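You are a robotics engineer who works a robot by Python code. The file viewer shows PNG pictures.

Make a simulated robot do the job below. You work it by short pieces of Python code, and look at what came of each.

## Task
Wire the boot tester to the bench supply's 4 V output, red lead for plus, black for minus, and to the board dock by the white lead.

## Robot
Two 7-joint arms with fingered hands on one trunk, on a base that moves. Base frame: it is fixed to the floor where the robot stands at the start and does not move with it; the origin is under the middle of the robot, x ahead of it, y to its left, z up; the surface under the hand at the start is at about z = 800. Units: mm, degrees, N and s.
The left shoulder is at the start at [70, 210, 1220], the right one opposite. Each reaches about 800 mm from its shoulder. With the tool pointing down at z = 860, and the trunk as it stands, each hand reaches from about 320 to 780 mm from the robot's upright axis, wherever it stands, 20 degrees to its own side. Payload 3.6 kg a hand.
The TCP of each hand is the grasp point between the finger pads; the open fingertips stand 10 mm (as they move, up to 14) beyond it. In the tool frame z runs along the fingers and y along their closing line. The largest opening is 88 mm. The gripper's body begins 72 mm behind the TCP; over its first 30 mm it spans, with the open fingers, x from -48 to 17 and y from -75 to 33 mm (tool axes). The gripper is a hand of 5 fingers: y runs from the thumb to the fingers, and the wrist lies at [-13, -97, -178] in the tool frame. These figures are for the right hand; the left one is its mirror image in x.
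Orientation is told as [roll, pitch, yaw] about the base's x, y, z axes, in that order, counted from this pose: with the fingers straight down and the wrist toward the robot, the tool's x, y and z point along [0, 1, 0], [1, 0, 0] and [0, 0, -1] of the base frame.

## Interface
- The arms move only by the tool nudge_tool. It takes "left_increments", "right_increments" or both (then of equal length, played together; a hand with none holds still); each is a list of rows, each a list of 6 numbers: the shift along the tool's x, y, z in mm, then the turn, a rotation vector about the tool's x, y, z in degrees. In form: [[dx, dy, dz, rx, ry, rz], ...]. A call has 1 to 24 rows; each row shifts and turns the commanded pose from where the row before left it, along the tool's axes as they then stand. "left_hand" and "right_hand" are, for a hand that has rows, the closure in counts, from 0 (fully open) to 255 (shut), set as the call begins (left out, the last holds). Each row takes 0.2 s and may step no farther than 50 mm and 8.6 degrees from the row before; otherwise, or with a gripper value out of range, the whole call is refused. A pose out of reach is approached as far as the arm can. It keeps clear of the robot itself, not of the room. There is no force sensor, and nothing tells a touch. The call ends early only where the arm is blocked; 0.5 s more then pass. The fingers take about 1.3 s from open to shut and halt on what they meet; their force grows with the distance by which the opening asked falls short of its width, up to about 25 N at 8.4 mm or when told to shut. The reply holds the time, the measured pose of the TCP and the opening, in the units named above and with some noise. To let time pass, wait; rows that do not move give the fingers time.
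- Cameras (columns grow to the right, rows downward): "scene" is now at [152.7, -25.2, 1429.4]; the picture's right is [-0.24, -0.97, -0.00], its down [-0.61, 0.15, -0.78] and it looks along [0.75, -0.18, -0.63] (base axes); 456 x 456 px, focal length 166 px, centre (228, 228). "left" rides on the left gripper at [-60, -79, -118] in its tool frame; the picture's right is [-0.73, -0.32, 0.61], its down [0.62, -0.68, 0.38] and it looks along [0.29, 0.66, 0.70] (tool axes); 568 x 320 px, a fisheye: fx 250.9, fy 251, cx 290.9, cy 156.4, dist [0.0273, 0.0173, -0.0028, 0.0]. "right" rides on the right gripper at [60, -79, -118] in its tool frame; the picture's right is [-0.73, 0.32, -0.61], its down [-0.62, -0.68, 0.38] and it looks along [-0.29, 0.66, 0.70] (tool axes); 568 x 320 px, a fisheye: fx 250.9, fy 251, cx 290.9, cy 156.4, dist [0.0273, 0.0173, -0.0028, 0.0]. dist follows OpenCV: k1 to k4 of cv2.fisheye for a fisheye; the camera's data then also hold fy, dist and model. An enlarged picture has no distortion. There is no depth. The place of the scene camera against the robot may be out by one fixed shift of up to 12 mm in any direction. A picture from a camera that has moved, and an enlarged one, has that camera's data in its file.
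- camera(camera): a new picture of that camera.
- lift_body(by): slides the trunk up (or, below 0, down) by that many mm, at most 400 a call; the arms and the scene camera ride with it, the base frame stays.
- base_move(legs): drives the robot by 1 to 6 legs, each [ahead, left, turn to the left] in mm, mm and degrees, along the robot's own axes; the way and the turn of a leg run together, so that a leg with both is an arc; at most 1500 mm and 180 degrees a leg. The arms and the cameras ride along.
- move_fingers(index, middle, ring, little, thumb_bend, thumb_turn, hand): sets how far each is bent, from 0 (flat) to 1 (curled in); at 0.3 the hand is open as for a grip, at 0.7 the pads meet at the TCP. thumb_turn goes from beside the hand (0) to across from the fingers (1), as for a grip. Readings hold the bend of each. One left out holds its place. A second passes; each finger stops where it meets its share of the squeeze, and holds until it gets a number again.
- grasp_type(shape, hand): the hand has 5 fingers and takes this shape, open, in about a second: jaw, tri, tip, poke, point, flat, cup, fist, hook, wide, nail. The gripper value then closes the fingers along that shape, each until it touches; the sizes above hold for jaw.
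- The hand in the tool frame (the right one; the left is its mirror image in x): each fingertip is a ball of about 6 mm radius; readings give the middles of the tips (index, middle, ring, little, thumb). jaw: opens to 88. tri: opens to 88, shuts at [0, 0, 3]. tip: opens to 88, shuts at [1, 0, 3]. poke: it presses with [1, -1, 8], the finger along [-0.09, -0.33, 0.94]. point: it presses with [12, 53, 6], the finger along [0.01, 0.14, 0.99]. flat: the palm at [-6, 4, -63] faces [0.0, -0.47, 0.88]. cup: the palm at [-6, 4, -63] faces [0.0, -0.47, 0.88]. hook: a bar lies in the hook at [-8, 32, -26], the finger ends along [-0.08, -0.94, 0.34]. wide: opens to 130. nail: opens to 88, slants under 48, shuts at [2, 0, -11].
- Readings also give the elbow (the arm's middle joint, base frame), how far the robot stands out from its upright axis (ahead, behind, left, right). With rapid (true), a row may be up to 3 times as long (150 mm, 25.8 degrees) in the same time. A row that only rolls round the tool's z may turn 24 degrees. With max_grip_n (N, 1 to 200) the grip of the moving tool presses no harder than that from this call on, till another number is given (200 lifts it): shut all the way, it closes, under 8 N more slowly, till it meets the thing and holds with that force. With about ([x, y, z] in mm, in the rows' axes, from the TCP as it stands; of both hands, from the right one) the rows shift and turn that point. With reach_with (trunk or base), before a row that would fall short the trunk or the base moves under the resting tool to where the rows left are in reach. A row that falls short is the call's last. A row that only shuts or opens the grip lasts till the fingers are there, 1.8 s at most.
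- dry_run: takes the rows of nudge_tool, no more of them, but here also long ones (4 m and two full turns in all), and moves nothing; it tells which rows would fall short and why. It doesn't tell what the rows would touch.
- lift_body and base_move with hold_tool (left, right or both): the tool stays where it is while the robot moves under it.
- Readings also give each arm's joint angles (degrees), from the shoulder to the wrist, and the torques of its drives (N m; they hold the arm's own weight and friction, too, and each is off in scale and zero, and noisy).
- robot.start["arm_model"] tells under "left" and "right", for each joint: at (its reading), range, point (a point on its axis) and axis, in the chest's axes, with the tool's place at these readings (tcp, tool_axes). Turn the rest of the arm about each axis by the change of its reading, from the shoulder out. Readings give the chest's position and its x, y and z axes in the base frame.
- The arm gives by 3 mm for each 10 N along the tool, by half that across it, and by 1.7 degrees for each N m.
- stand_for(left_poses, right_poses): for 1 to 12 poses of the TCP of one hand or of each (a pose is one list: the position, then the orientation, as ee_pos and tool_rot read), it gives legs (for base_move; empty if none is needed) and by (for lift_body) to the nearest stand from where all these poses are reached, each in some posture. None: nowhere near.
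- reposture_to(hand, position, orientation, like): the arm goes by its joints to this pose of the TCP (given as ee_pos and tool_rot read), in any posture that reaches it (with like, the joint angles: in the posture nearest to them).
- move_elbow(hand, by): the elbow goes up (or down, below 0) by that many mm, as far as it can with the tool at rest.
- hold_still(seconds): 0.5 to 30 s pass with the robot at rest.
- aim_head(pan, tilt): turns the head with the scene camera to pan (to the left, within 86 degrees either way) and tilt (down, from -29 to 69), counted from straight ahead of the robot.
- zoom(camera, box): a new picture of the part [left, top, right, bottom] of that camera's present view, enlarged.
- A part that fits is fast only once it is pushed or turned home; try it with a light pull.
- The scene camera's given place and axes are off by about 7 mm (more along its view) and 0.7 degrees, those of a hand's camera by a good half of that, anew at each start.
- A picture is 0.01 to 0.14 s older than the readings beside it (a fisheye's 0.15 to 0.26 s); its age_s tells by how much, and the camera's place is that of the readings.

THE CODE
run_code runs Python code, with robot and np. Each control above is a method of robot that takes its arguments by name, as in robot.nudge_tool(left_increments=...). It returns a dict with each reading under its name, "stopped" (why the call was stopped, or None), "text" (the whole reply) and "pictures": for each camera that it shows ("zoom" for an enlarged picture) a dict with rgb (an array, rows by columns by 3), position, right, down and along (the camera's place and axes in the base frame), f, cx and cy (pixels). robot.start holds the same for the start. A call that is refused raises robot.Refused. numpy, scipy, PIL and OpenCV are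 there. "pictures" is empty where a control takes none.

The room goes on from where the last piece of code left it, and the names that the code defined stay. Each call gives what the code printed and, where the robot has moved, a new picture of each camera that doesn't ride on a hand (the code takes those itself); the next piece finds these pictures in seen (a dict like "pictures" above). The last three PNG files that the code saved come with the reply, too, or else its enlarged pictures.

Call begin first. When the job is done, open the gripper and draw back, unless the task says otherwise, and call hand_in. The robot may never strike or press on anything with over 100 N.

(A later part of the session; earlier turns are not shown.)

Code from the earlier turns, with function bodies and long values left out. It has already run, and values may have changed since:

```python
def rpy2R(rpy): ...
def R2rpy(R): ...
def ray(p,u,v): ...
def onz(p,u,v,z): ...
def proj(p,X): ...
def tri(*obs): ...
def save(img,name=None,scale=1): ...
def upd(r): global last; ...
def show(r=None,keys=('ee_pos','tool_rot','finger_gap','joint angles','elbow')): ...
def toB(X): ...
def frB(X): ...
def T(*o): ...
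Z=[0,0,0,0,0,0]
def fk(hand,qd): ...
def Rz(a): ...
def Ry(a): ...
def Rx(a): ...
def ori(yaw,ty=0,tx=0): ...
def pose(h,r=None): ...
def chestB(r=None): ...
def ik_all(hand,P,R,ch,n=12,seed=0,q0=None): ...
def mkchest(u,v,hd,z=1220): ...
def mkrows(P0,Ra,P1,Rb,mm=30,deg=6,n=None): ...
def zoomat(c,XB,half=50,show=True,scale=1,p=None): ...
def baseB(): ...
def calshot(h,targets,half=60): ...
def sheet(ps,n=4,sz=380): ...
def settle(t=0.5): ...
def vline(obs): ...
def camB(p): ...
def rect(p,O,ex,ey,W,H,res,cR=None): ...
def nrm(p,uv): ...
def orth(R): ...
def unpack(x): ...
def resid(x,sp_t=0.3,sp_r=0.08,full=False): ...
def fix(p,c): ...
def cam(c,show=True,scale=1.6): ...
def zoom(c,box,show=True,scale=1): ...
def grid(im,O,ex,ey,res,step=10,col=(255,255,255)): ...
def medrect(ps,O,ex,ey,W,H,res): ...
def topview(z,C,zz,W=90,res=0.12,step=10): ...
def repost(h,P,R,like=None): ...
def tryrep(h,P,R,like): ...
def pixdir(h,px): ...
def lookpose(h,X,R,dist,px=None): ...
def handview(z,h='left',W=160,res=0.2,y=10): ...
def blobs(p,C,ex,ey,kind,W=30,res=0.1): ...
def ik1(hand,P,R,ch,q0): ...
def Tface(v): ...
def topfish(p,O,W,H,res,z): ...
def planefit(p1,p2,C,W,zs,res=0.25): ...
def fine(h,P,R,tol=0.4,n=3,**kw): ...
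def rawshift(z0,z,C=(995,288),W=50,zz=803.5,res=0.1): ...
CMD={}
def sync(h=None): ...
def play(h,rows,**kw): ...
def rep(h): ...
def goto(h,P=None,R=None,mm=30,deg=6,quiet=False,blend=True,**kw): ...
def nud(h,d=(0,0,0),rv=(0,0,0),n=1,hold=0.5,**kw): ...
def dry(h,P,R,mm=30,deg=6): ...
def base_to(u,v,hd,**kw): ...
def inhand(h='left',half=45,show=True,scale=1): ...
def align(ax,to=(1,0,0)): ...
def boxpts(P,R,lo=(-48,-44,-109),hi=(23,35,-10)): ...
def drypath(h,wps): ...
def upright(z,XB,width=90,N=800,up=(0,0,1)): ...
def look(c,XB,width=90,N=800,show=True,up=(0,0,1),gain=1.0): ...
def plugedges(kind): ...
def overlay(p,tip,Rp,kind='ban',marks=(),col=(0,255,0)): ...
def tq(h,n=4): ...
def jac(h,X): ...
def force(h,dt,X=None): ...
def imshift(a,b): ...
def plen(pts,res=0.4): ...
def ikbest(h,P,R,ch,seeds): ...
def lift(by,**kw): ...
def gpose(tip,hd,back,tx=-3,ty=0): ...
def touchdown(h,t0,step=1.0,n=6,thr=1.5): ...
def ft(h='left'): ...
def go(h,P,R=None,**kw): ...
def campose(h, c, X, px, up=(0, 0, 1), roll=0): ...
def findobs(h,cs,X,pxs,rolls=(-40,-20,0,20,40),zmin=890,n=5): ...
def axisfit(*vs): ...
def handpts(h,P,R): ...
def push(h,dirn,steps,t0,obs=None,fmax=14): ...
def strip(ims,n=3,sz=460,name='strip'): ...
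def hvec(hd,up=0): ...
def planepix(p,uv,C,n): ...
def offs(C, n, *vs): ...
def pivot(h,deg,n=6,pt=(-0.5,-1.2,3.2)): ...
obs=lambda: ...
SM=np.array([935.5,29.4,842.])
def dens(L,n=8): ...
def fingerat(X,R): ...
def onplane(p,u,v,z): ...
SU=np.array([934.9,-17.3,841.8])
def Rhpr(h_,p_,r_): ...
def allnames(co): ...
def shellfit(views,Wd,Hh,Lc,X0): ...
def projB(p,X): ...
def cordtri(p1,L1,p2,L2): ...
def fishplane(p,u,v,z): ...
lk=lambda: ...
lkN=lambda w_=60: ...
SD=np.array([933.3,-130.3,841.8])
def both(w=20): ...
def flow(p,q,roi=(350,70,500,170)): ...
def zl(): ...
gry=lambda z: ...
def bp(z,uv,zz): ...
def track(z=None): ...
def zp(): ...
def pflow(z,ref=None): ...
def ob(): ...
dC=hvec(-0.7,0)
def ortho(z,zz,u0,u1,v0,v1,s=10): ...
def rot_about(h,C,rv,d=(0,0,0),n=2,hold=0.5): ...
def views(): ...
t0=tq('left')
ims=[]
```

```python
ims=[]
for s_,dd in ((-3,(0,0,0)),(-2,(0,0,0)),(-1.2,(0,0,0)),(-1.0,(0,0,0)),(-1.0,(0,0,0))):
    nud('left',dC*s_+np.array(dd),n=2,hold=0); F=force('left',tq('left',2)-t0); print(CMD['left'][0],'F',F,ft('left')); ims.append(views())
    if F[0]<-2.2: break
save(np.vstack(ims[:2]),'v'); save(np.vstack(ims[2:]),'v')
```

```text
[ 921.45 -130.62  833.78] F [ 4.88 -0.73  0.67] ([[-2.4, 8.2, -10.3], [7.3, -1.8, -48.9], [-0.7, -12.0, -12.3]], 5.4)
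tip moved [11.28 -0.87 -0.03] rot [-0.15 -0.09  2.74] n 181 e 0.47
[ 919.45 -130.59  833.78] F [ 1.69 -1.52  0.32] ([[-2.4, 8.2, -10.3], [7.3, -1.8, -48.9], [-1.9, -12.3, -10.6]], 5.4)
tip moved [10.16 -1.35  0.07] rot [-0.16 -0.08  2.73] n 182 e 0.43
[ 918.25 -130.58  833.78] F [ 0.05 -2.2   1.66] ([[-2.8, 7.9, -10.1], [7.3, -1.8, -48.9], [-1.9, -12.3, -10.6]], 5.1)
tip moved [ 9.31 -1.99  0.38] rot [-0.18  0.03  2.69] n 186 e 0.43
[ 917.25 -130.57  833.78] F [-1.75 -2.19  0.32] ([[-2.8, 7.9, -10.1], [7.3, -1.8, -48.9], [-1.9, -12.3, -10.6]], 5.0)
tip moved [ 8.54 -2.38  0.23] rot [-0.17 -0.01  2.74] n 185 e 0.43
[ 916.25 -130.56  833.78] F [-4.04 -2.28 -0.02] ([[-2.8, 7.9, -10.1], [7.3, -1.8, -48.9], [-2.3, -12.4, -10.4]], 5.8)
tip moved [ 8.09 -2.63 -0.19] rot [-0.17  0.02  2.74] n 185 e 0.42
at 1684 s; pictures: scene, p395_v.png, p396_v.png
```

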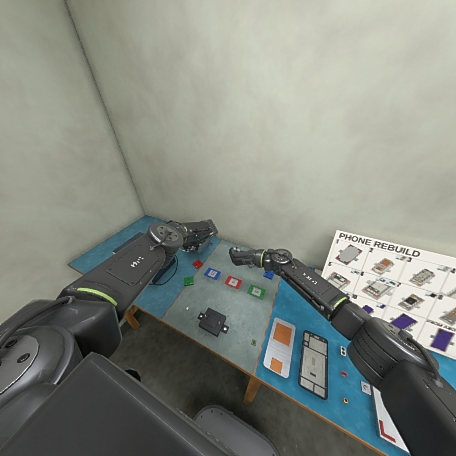

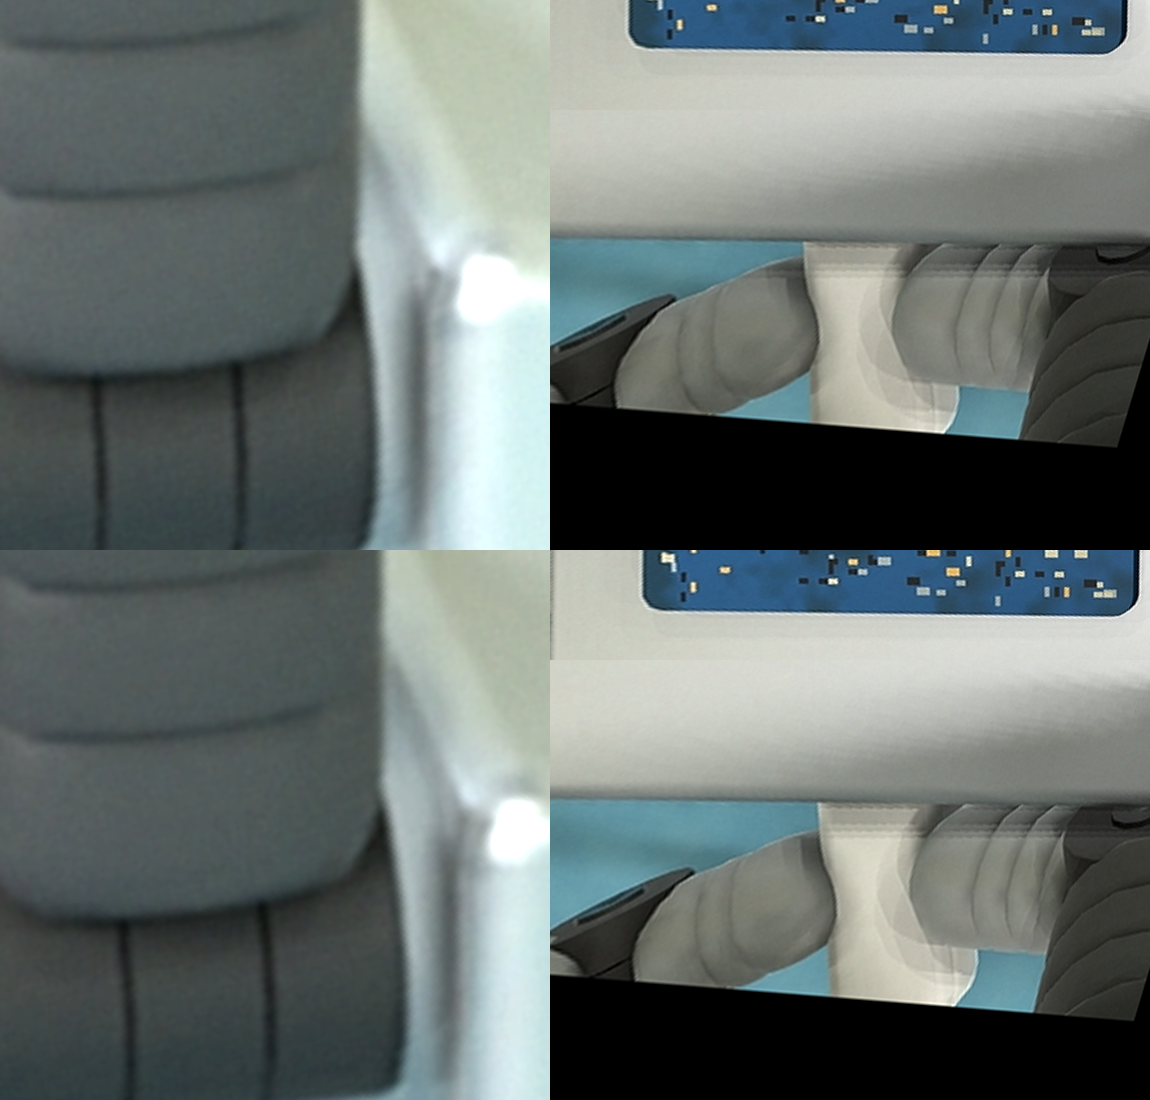

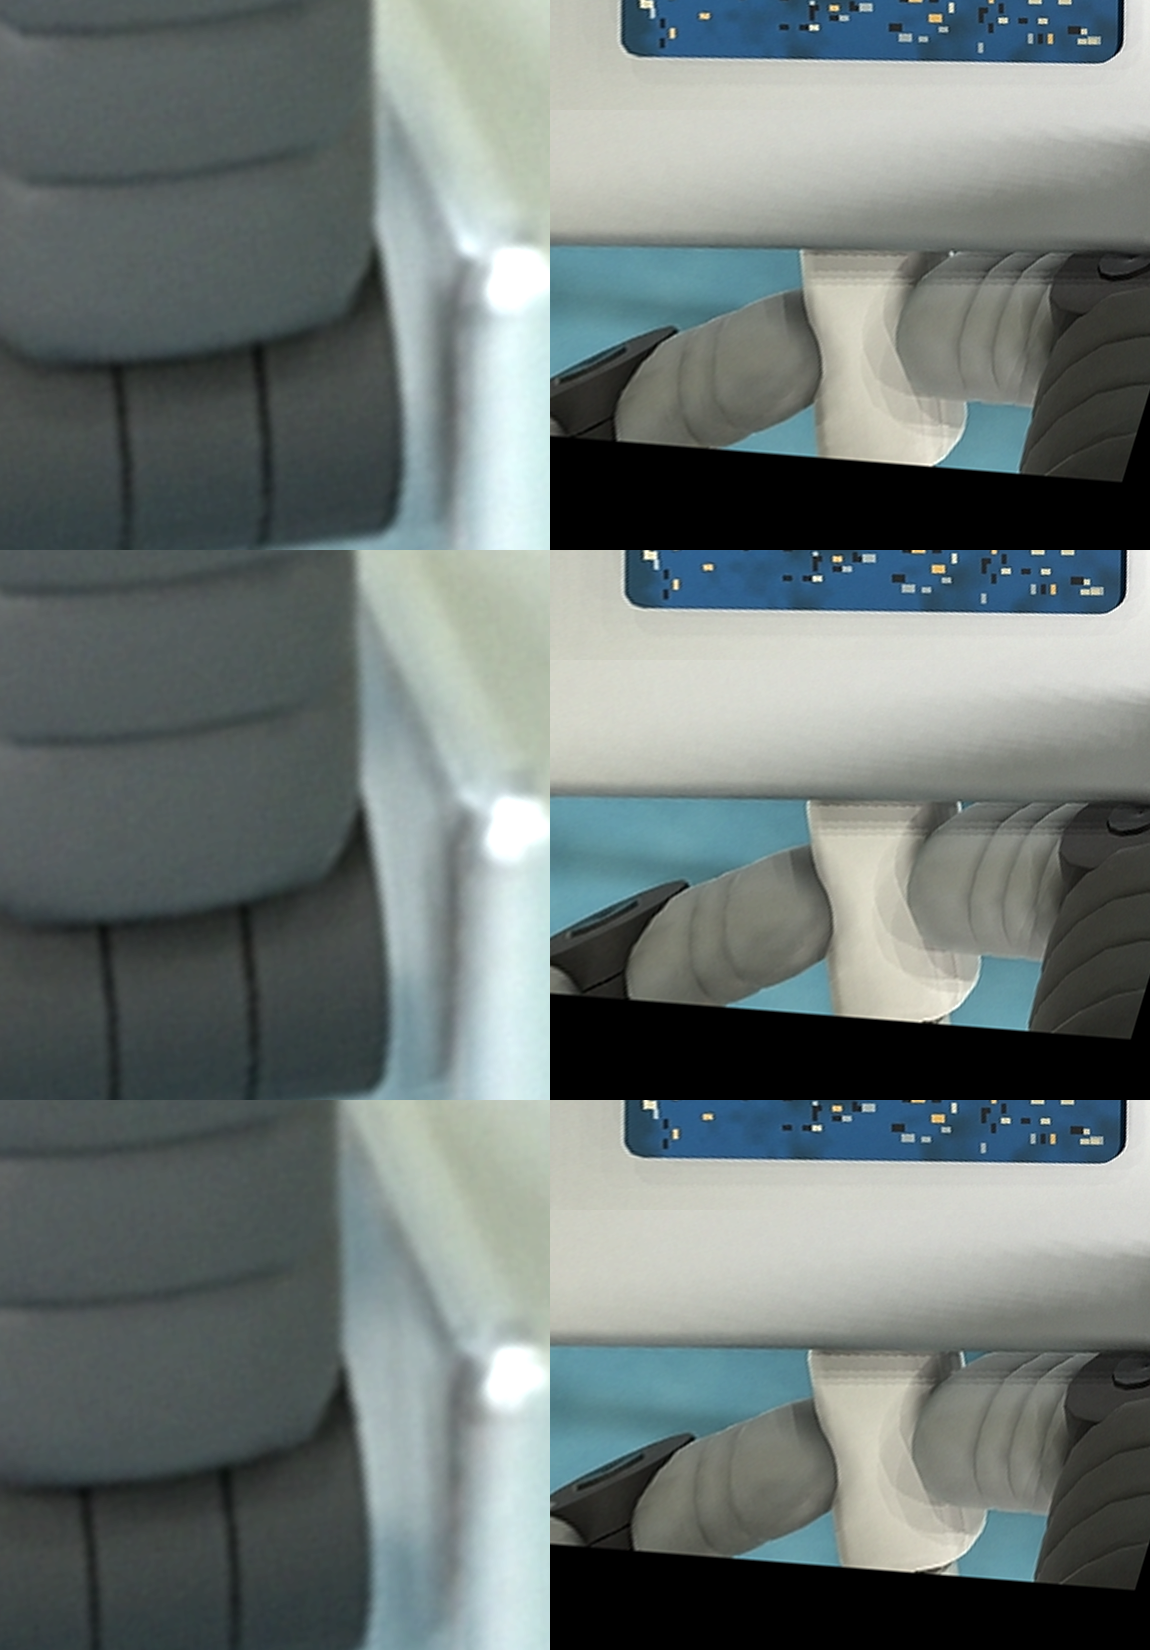

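```python
for s_,dd in ((4,(0,0,0)),(2,(0,0,0)),(1.3,(0,0,0))):
    nud('left',dC*s_+np.array(dd),n=3,hold=0); F=force('left',tq('left',2)-t0); print(CMD['left'][0],'F',F,ft('left')); track()
    if F[0]>11: break
v1=views()
rot_about('left',SD,(0,0,-2),-dC*2.6,n=3,hold=0); F=force('left',tq('left',2)-t0); print(CMD['left'][0],'F',F,ft('left'))
v2=views(); save(np.vstack([v1,v2]),'v')
cam('left')
```

```text
[ 920.25 -130.6   833.78] F [ 3.66 -1.13 -0.95] ([[-2.8, 7.9, -10.1], [7.3, -1.8, -48.9], [-1.7, -11.9, -11.1]], 5.8)
tip moved [ 9.97 -1.93  0.19] rot [-0.16 -0.06  2.84] n 182 e 0.45
[ 922.25 -130.63  833.78] F [ 5.6  -0.98 -0.96] ([[-2.8, 7.9, -10.1], [7.3, -1.8, -48.9], [-0.5, -12.2, -12.8]], 5.7)
tip moved [10.74 -1.34  0.33] rot [-0.19 -0.07  2.82] n 181 e 0.46
[ 923.55 -130.64  833.78] F [ 8.02 -2.06  0.  ] ([[-3.1, 8.0, -10.0], [7.3, -1.8, -48.9], [-0.2, -12.3, -12.6]], 6.0)
tip moved [11.88 -1.25  0.24] rot [-0.19 -0.06  2.84] n 179 e 0.48
tip moved [11.87 -1.21  0.21] rot [-0.16 -0.05  2.84] n 175 e 0.51
[ 920.94 -130.27  833.78] F [ 1.65 -2.78  0.49] ([[-3.1, 8.0, -10.0], [7.3, -1.8, -48.9], [-1.2, -11.3, -11.5]], 6.4)
tip moved [10.37 -2.25 -0.14] rot [-0.28 -0.05  1.04] n 184 e 0.38
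at 1692 s; pictures: scene, p397_v.png, p398_left.png
```

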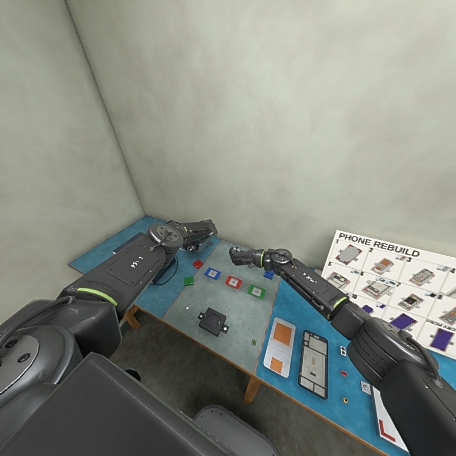

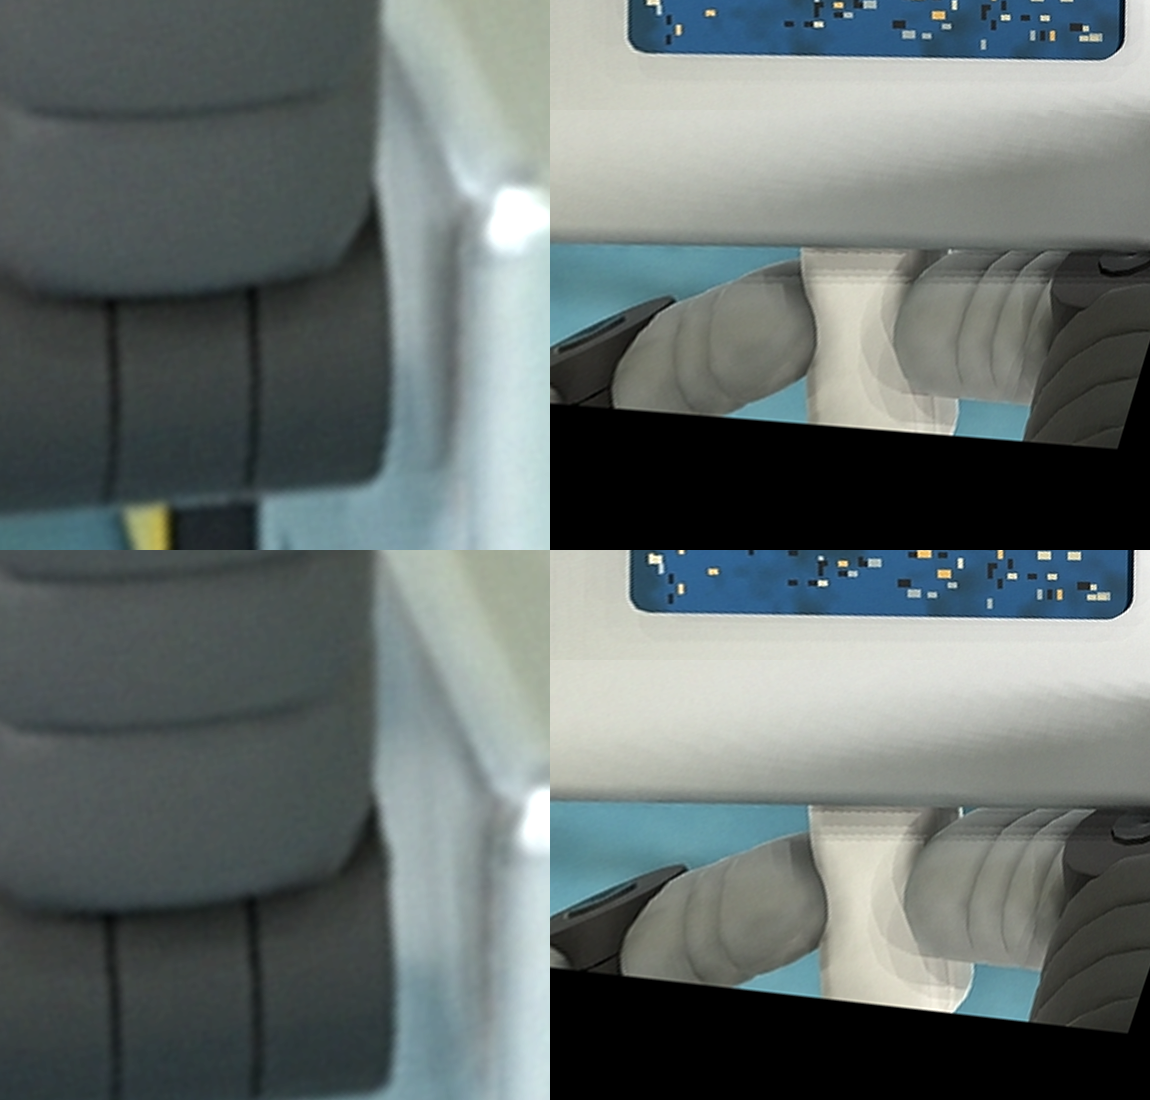

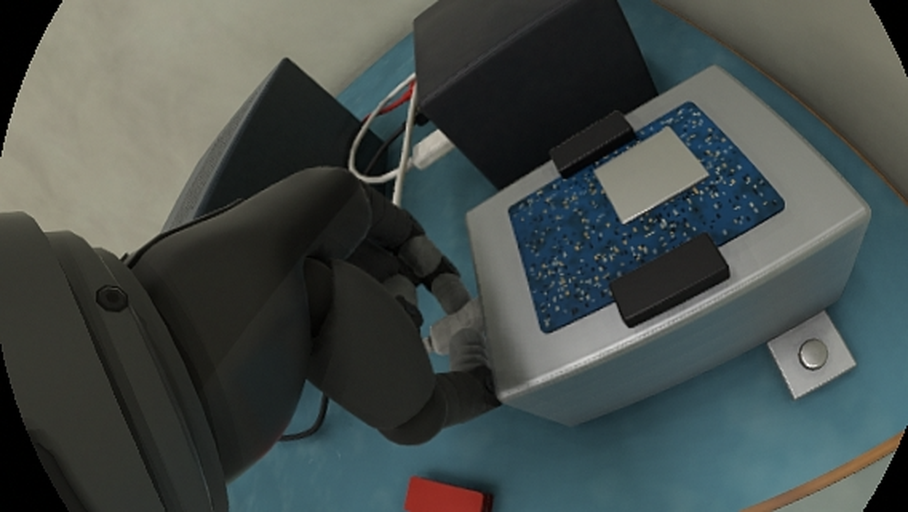

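```python
ims=[]
for s_,dd in ((3,(0,0.2,0)),(1.3,(0,0,0)),(1.2,(0,0,0)),(1.0,(0,0,0))):
    nud('left',dC*s_+np.array(dd),n=2,hold=0); F=force('left',tq('left',2)-t0); print(CMD['left'][0],'F',F,ft('left')); ims.append(views())
    if F[0]>12.3: break
save(np.vstack(ims[:2]),'v'); save(np.vstack(ims[2:]),'v')
```

```text
[ 923.94 -130.11  833.78] F [ 7.57 -2.13  0.38] ([[-3.1, 8.0, -10.0], [7.3, -1.8, -48.9], [-0.3, -11.7, -12.1]], 5.9)
tip moved [11.78 -1.69  0.35] rot [-0.22 -0.07  1.08] n 185 e 0.43
[ 925.24 -130.12  833.78] F [ 7.78 -1.31 -0.41] ([[-3.1, 8.0, -10.0], [7.3, -1.8, -48.9], [-0.3, -11.7, -12.1]], 5.9)
tip moved [11.79 -1.7   0.39] rot [-0.23 -0.09  1.05] n 185 e 0.41
[ 926.44 -130.14  833.78] F [10.94 -2.36 -0.3 ] ([[-3.1, 8.0, -10.0], [7.3, -1.8, -48.9], [-0.3, -11.7, -12.1]], 5.9)
tip moved [13.01 -1.46 -0.15] rot [-0.22 -0.11  1.09] n 180 e 0.44
[ 927.44 -130.15  833.78] F [11.54 -2.26 -0.12] ([[-3.1, 8.0, -10.0], [7.3, -1.8, -48.9], [-0.3, -11.7, -12.1]], 6.1)
tip moved [14.65 -1.38 -0.41] rot [-0.28 -0.19  1.02] n 177 e 0.5
at 1699 s; pictures: scene, p399_v.png, p400_v.png
```

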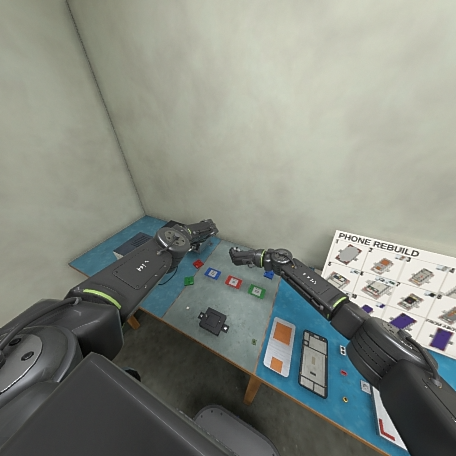

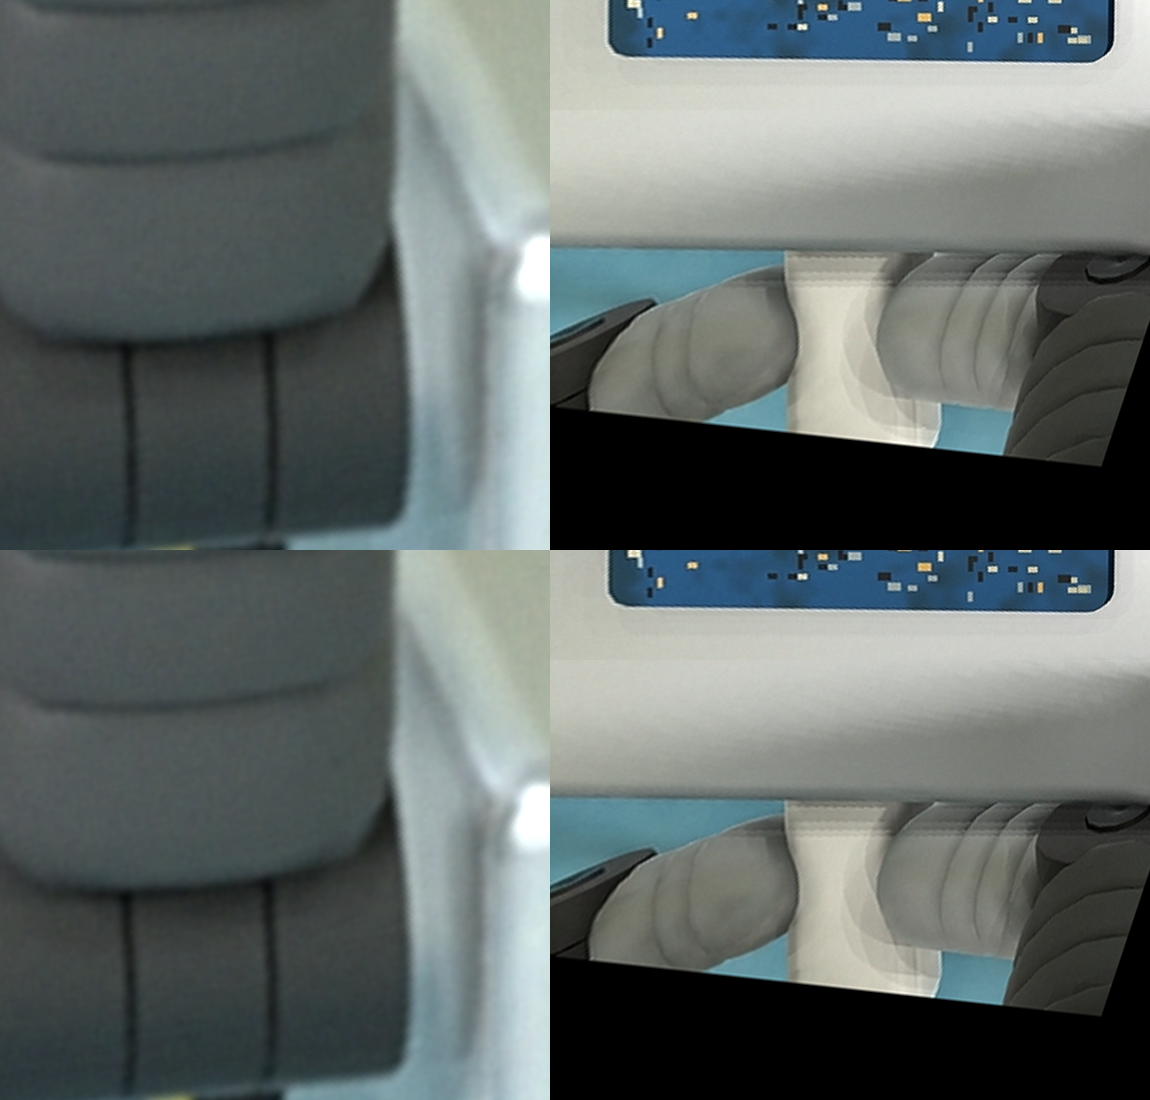

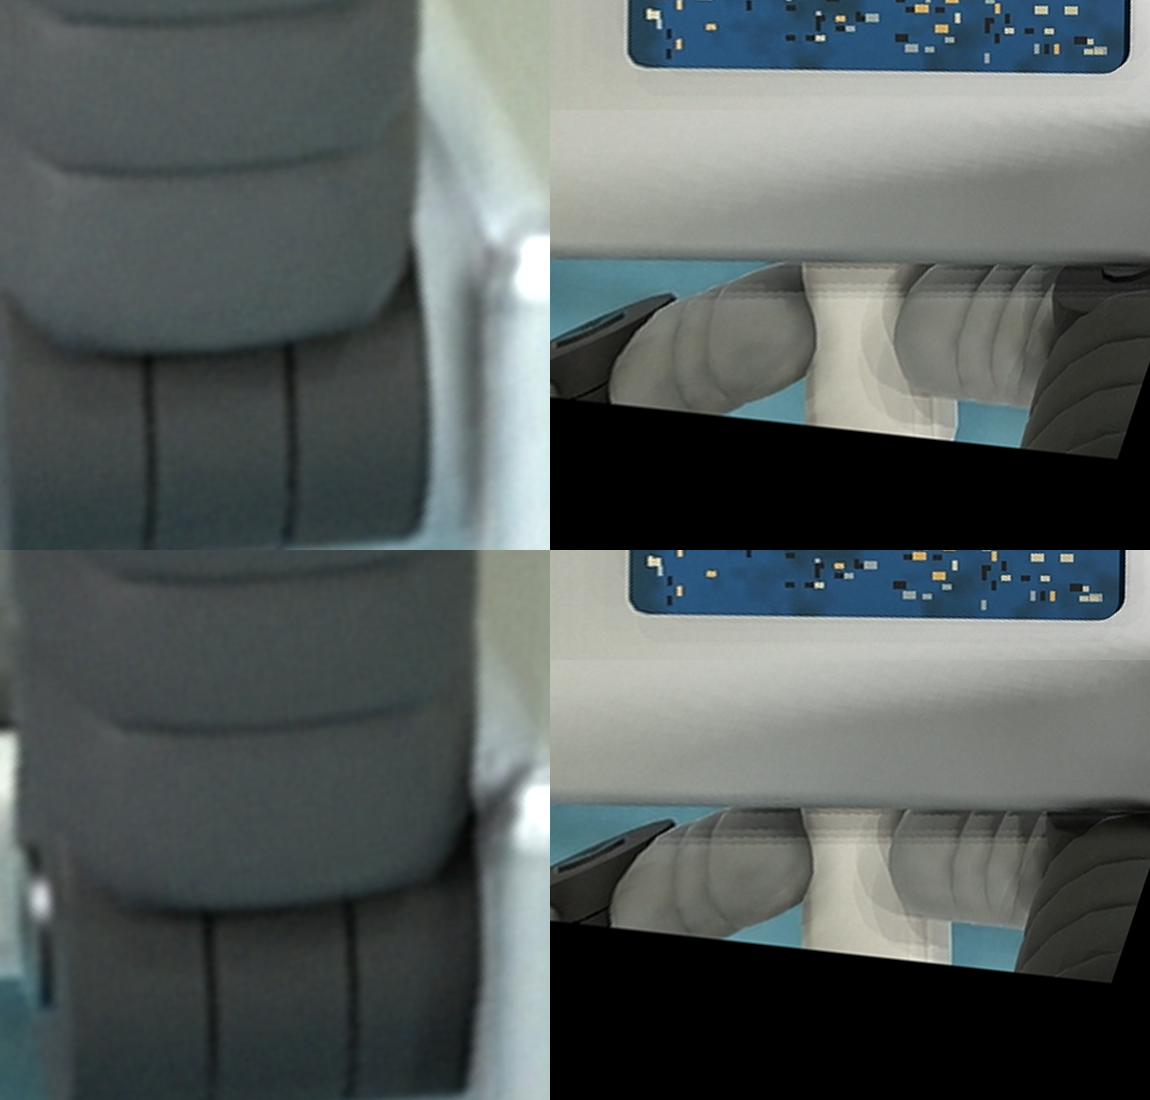

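```python
nud('left',-dC*5.2+np.array([0,0.5,0]),n=3,hold=0); F=force('left',tq('left',2)-t0); print(CMD['left'][0],'F',F,ft('left'))
play('left',[Z]*5,left_hand=200); settle(0.5); print(ft('left'), force('left',tq('left',2)-t0))
nud('left',(-4,0,0),n=2)
print(ft('left'), force('left',tq('left',2)-t0))
cam('left'); look('left',SD+[-16,0,0],60,gain=1.4); look('right',SD+[-15,0,0],70,gain=1.6)
```

```text
[ 922.24 -129.59  833.78] F [ 1.03 -2.32  1.85] ([[-3.1, 8.0, -10.0], [7.3, -1.8, -48.9], [-3.1, -11.5, -11.6]], 6.1)
([[-1.9, 16.4, -10.0], [6.6, -4.0, -40.2], [-1.7, -16.8, -11.0]], 20.7) [-0.16  0.16 -0.54]
([[-1.9, 16.4, -10.0], [6.6, -4.0, -40.2], [-1.7, -15.5, -12.0]], 20.1) [-0.35 -0.01 -0.4 ]
at 1707 s; pictures: scene, p401_left.png, p402_uleft.png, p403_uright.png
```

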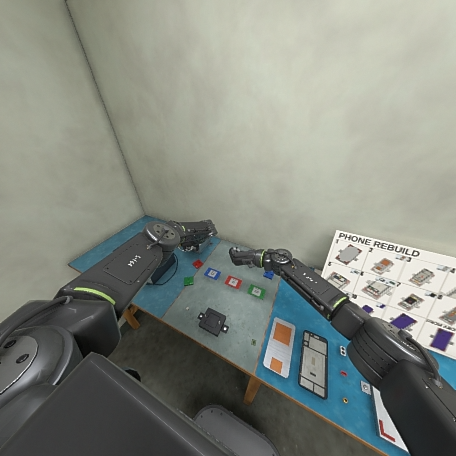

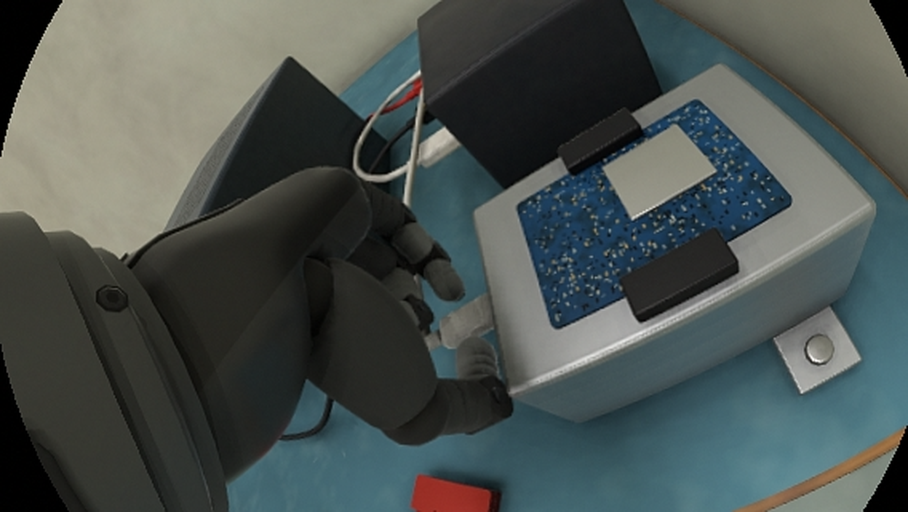

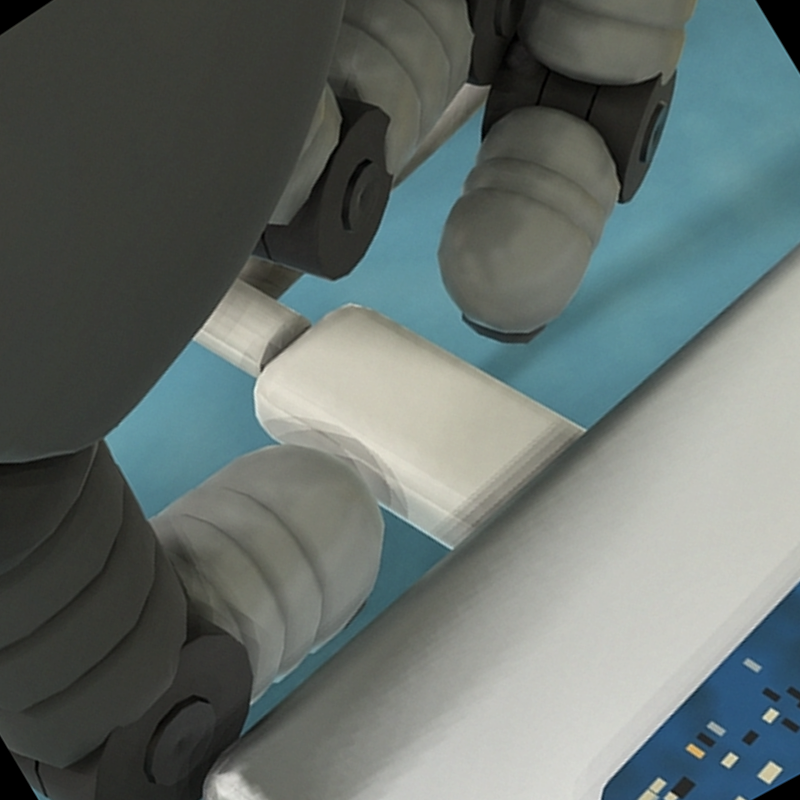

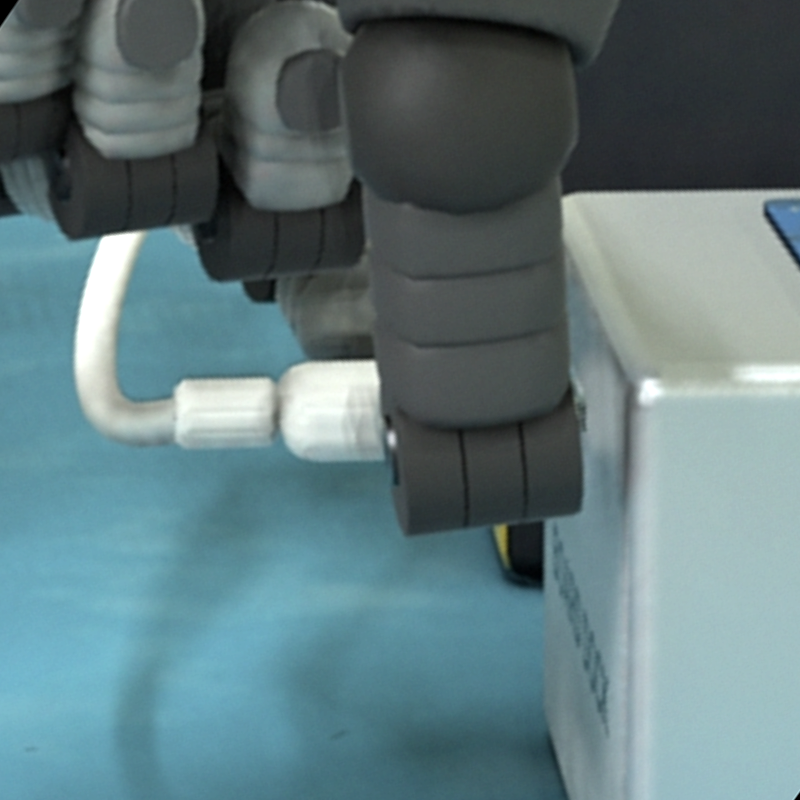

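```python
play('left',[Z]*4,left_hand=180); print(ft('left'))
nud('left',(0,-1,14),n=4); print(force('left',tq('left',2)-t0))
nud('left',(0,0,30),n=5); rep('left')
cam('left'); gC=look('right',SD+[-6,0,0],28,gain=1.6); look('right',SD+[-40,60,0],200,gain=1.4)
```

```text
([[-0.8, 19.1, -9.9], [6.6, -4.0, -40.2], [-1.2, -20.4, -12.0]], 25.1)
[-0.59 -0.86  0.67]
left cmd [ 918.24 -130.59  877.78] read-cmd [-1.74 -0.66 -0.18] rot [-0.29  0.    0.03] q [  83.   33. -122.   47.   71.  -78.  126.] elb [ 649. -231. 1182.] gap 25.1
at 1713 s; pictures: scene, p404_left.png, p405_uright.png, p406_uright.png
```

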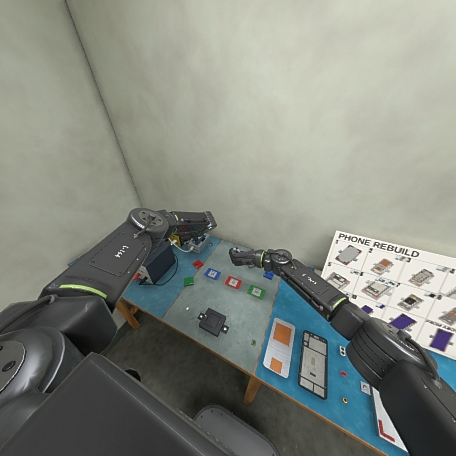

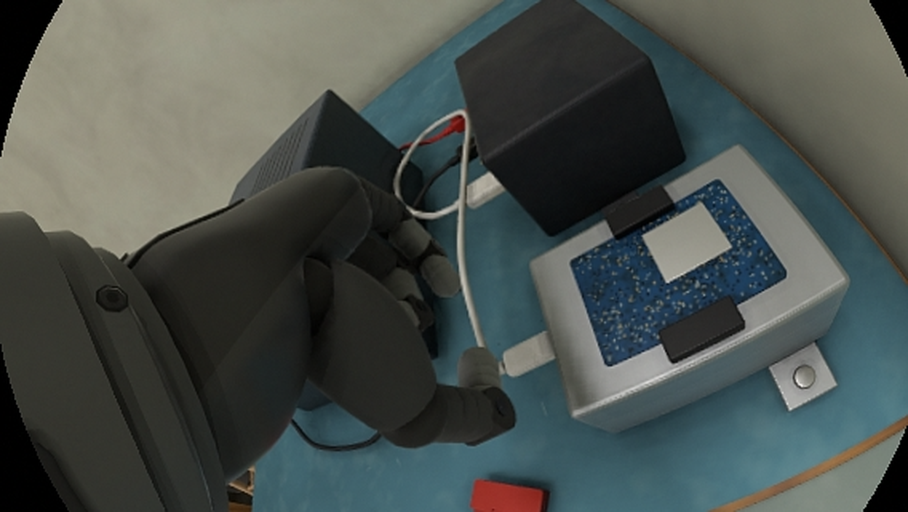

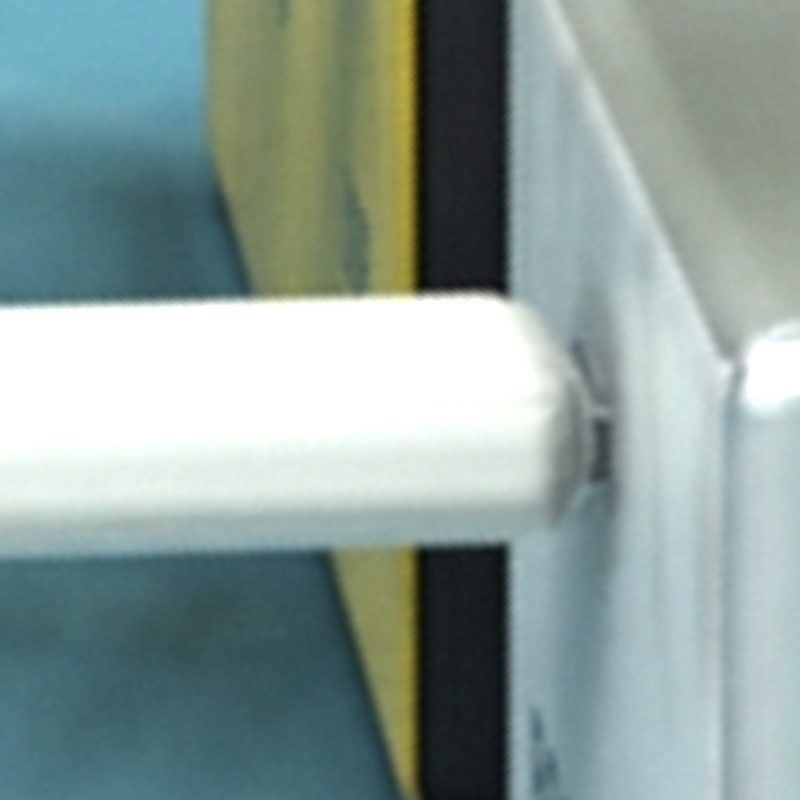

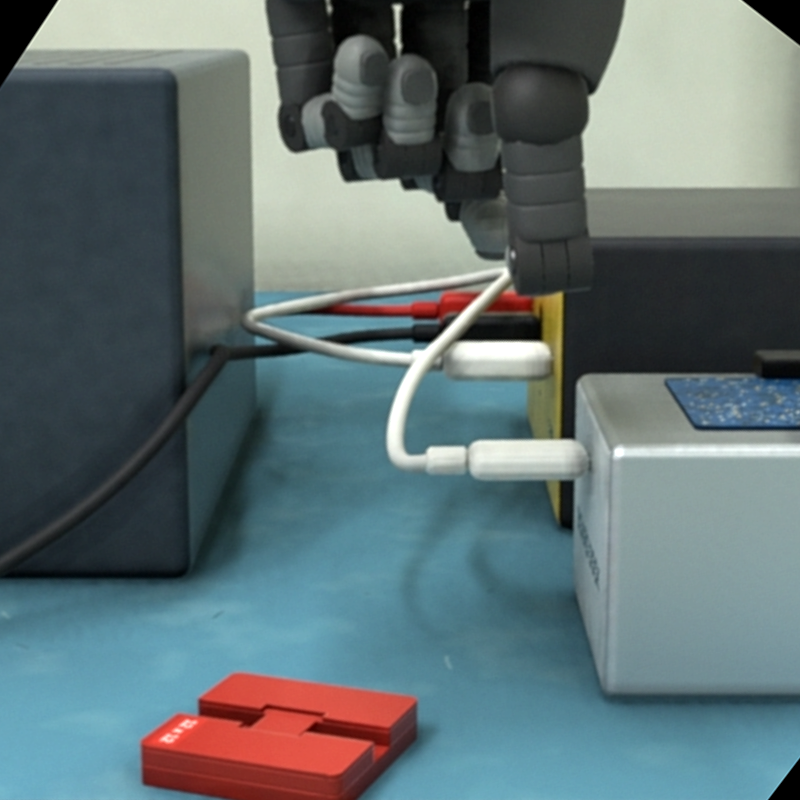

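```python
go('left',np.array([918.,-130,965]),mm=15)
print(campose.__name__, camB(cam('left',False))[0])
go('left',np.array([868.,-100,965]),mm=15); settle(0.6)
print(camB(cam('left',False))[0])
cam('left')
g1=look('left',SD+[-6,0,0],36,show=False,gain=1.2); g2=look('left',SU+[-6,0,0],36,show=False,gain=1.2); g3=look('left',SM+[-6,0,0],36,show=False,gain=1.6); g4=look('left',np.array([930,71.5,842]),36,show=False,gain=1.6)
strip([g['rgb'] for g in (g1,g2,g3,g4)],2,600)
```

```text
left cmd [ 918. -130.  965.] read-cmd [-0.35 -1.46 -0.5 ] rot [-0.34  0.3   0.05] q [ 100.   36. -134.   58.   79.  -82.  126.] elb [ 643. -218. 1250.] gap 25.1
campose [ 984.48 -208.09 1078.4 ]
left cmd [ 868. -100.  965.] read-cmd [-1.09  0.6   0.3 ] rot [-0.15 -0.12  0.01] q [ 108.   46. -139.   74.   75.  -81.  131.] elb [ 602. -171. 1271.] gap 25.1
[ 933.12 -177.54 1078.9 ]
at 1718 s; pictures: scene, p407_left.png, p408_strip.png
```

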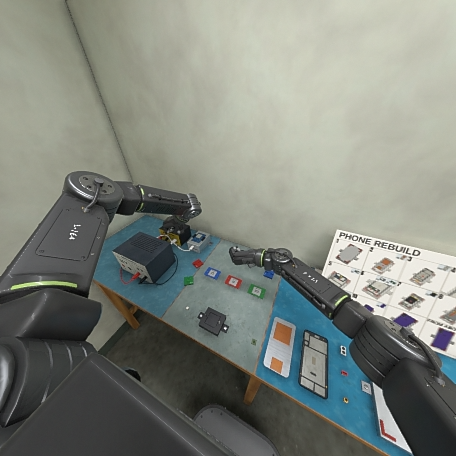

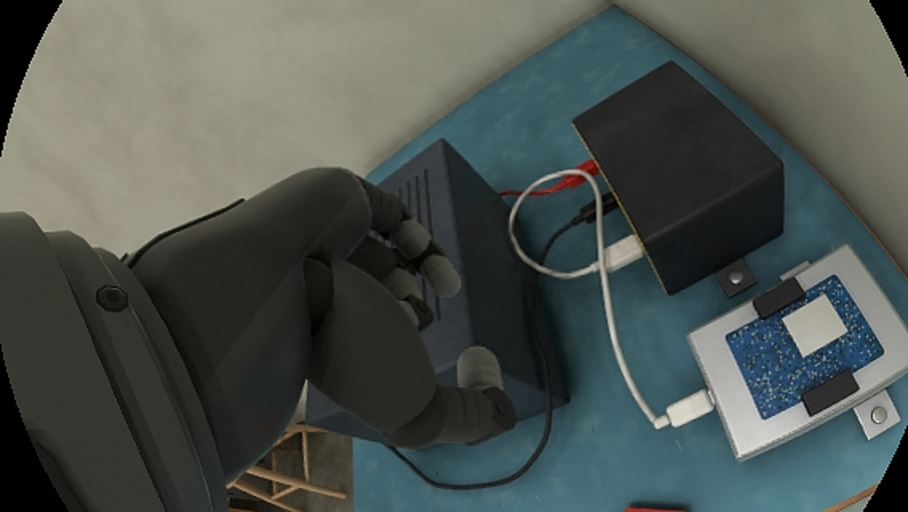

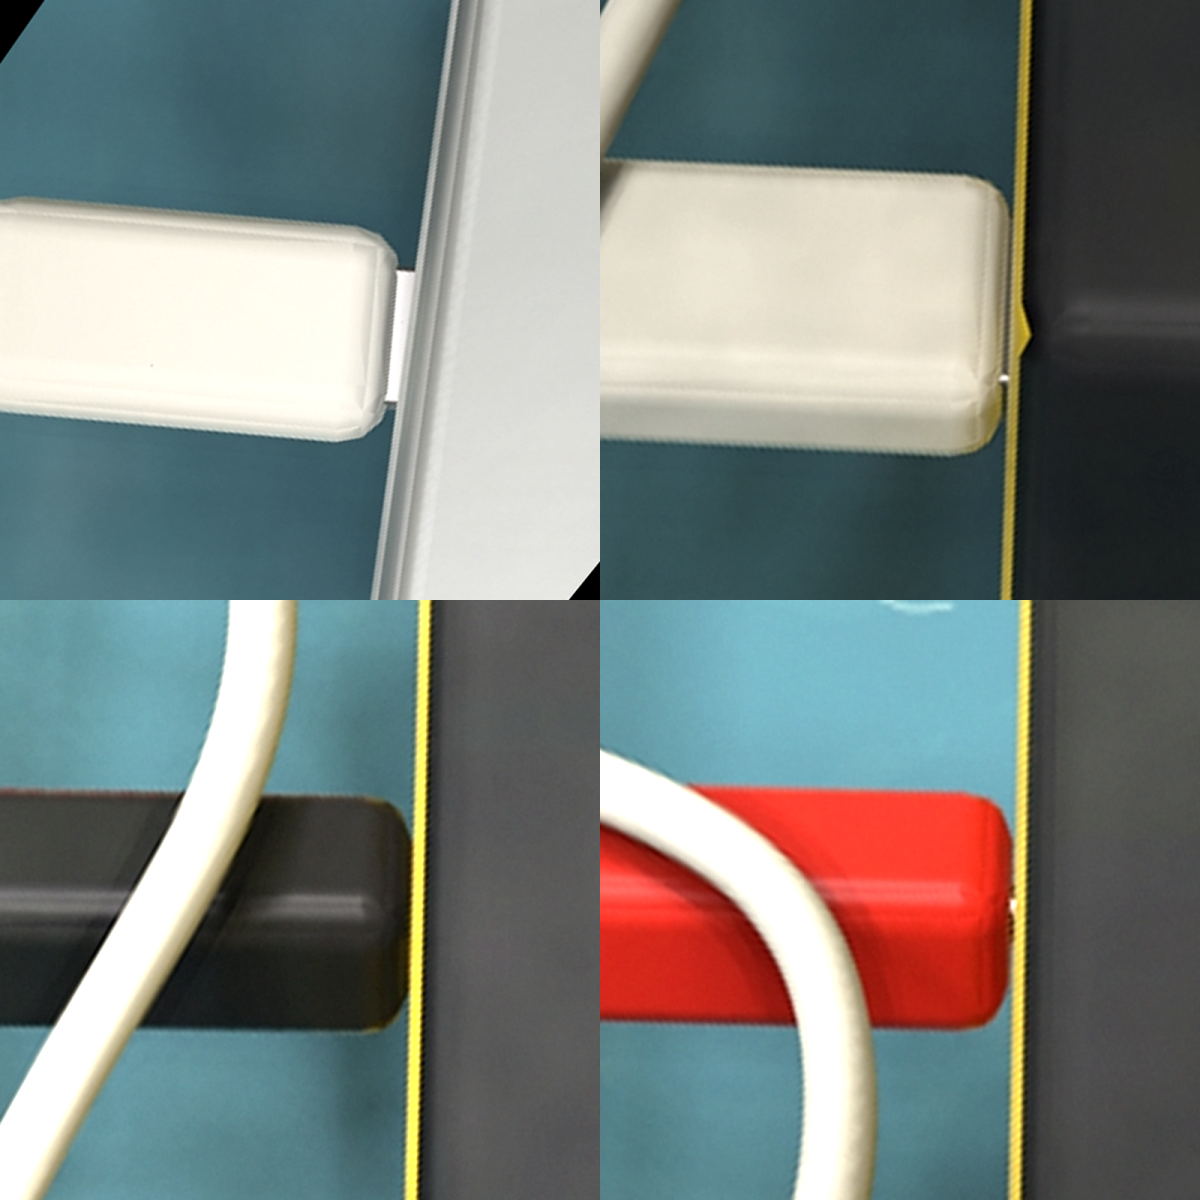

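```python
RC=CMD['left'][1].copy()
go('left',np.array([913.5,-128.8,965]),mm=15)
go('left',np.array([913.5,-128.8,860]),mm=12)
t0=tq('left')
nud('left',(0,0,-14),n=3); print(force('left',tq('left',2)-t0))
nud('left',(0,0,-12.2),n=3); print(force('left',tq('left',2)-t0)); rep('left')
play('left',[Z]*4,left_hand=198); settle(0.5); print(ft('left'))
z=zl(); save(np.clip(ortho(z,845,895,950,-165,-95)*1.4,0,255),'o')
look('right',SD+[-15,0,0],60,gain=1.3)
```

```text
left cmd [ 913.5 -128.8  965. ] read-cmd [-0.45  1.07  0.9 ] rot [-0.13  0.13  0.02] q [ 101.   37. -135.   60.   79.  -82.  126.] elb [ 638. -212. 1256.] gap 25.1
left cmd [ 913.5 -128.8  860. ] read-cmd [-0.7   0.33  0.9 ] rot [-0.08  0.08  0.01] q [  85.   30. -134.   46.   80.  -72.  128.] elb [ 655. -241. 1181.] gap 25.1
[ 0.35  0.46 -0.66]
[-0.    0.65 -0.74]
left cmd [ 913.22 -128.67  834.16] read-cmd [0.16 1.49 0.64] rot [-0.13 -0.07  0.1 ] q [  80.   28. -132.   38.   80.  -70.  126.] elb [ 657. -257. 1157.] gap 25.1
([[-2.5, 16.6, -10.1], [7.7, -3.9, -40.8], [-1.7, -17.1, -12.1]], 20.6)
at 1730 s; pictures: scene, p409_o.png, p410_uright.png
```

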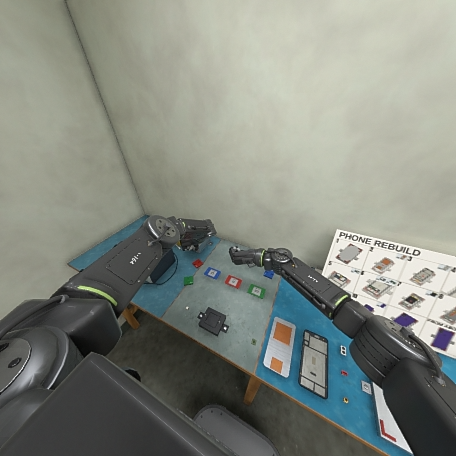

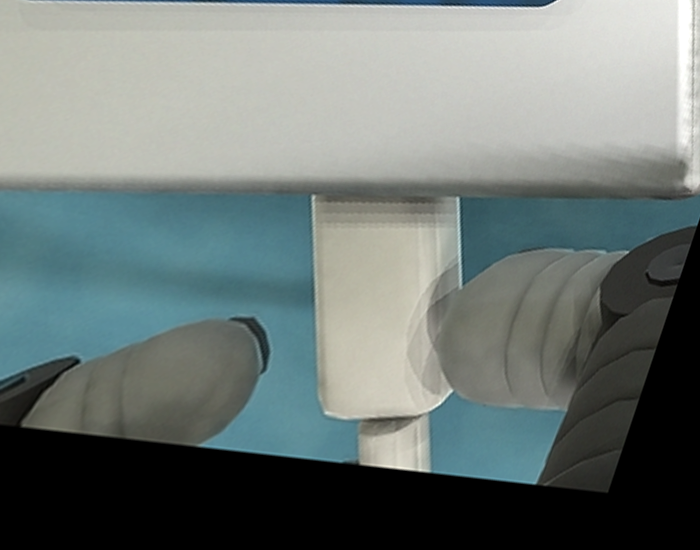

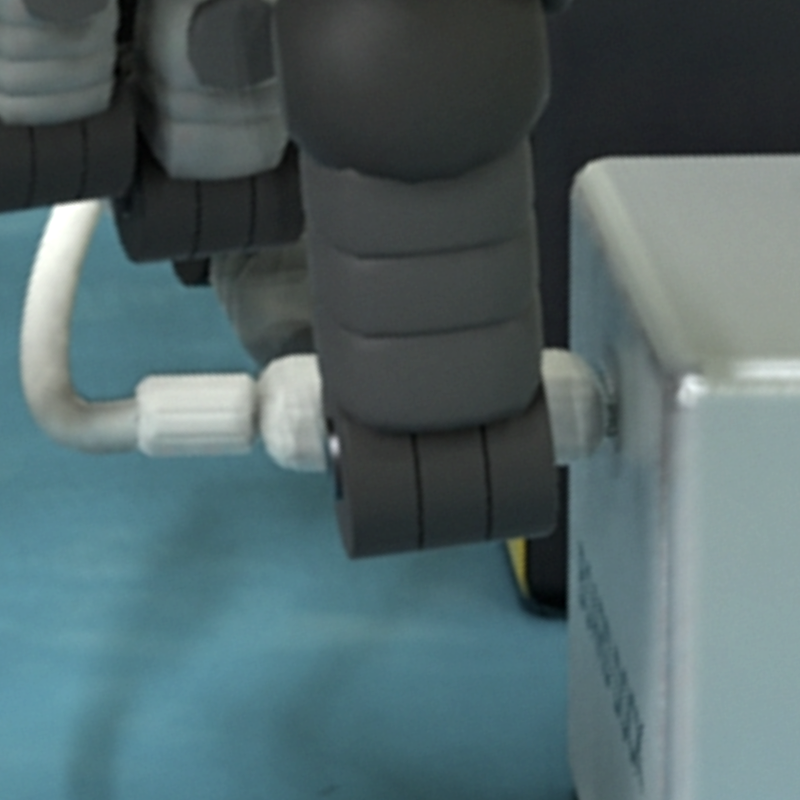

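```python
def gapv(): return look('right',SD+[-3,0,0],14,gain=1.2,show=False,N=400)['rgb']
ims=[gapv()]
t0=tq('left')
play('left',[Z]*5,left_hand=255,max_grip_n=22); settle(0.8); print(ft('left'),force('left',tq('left',2)-t0)); ims.append(gapv())
z=zl(); save(np.clip(ortho(z,845,895,950,-165,-95)*1.4,0,255),'o')
for s_ in (2,2,2,1.5):
    nud('left',dC*s_,n=2,hold=0); F=force('left',tq('left',2)-t0); print(CMD['left'][0],'F',F,ft('left')); ims.append(gapv())
    if F[0]>13: break
strip(ims,3,400)
z=zl(); save(np.clip(ortho(z,845,895,950,-165,-95)*1.4,0,255),'o')
```

```text
([[-3.7, 8.6, -10.1], [6.6, -1.7, -49.0], [-1.1, -12.6, -12.0]], 5.6) [ 1.22  0.79 -0.55]
[ 915.22 -128.69  834.16] F [ 4.77  1.53 -0.32] ([[-2.3, 8.6, -9.5], [6.6, -1.7, -49.0], [-1.3, -11.9, -12.5]], 5.6)
[ 917.22 -128.72  834.16] F [ 9.07  0.43 -0.62] ([[-2.3, 8.6, -9.5], [6.6, -1.7, -49.0], [-0.8, -10.8, -11.9]], 5.6)
[ 919.22 -128.74  834.16] F [10.97  0.72 -0.38] ([[-2.3, 8.6, -9.5], [6.6, -1.7, -49.0], [-0.8, -10.8, -11.9]], 5.7)
[ 920.72 -128.76  834.16] F [12.51  0.53  0.38] ([[-2.3, 8.6, -9.5], [6.6, -1.7, -49.0], [-0.8, -10.8, -11.9]], 5.6)
at 1743 s; pictures: scene, p411_o.png, p412_strip.png, p413_o.png
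```

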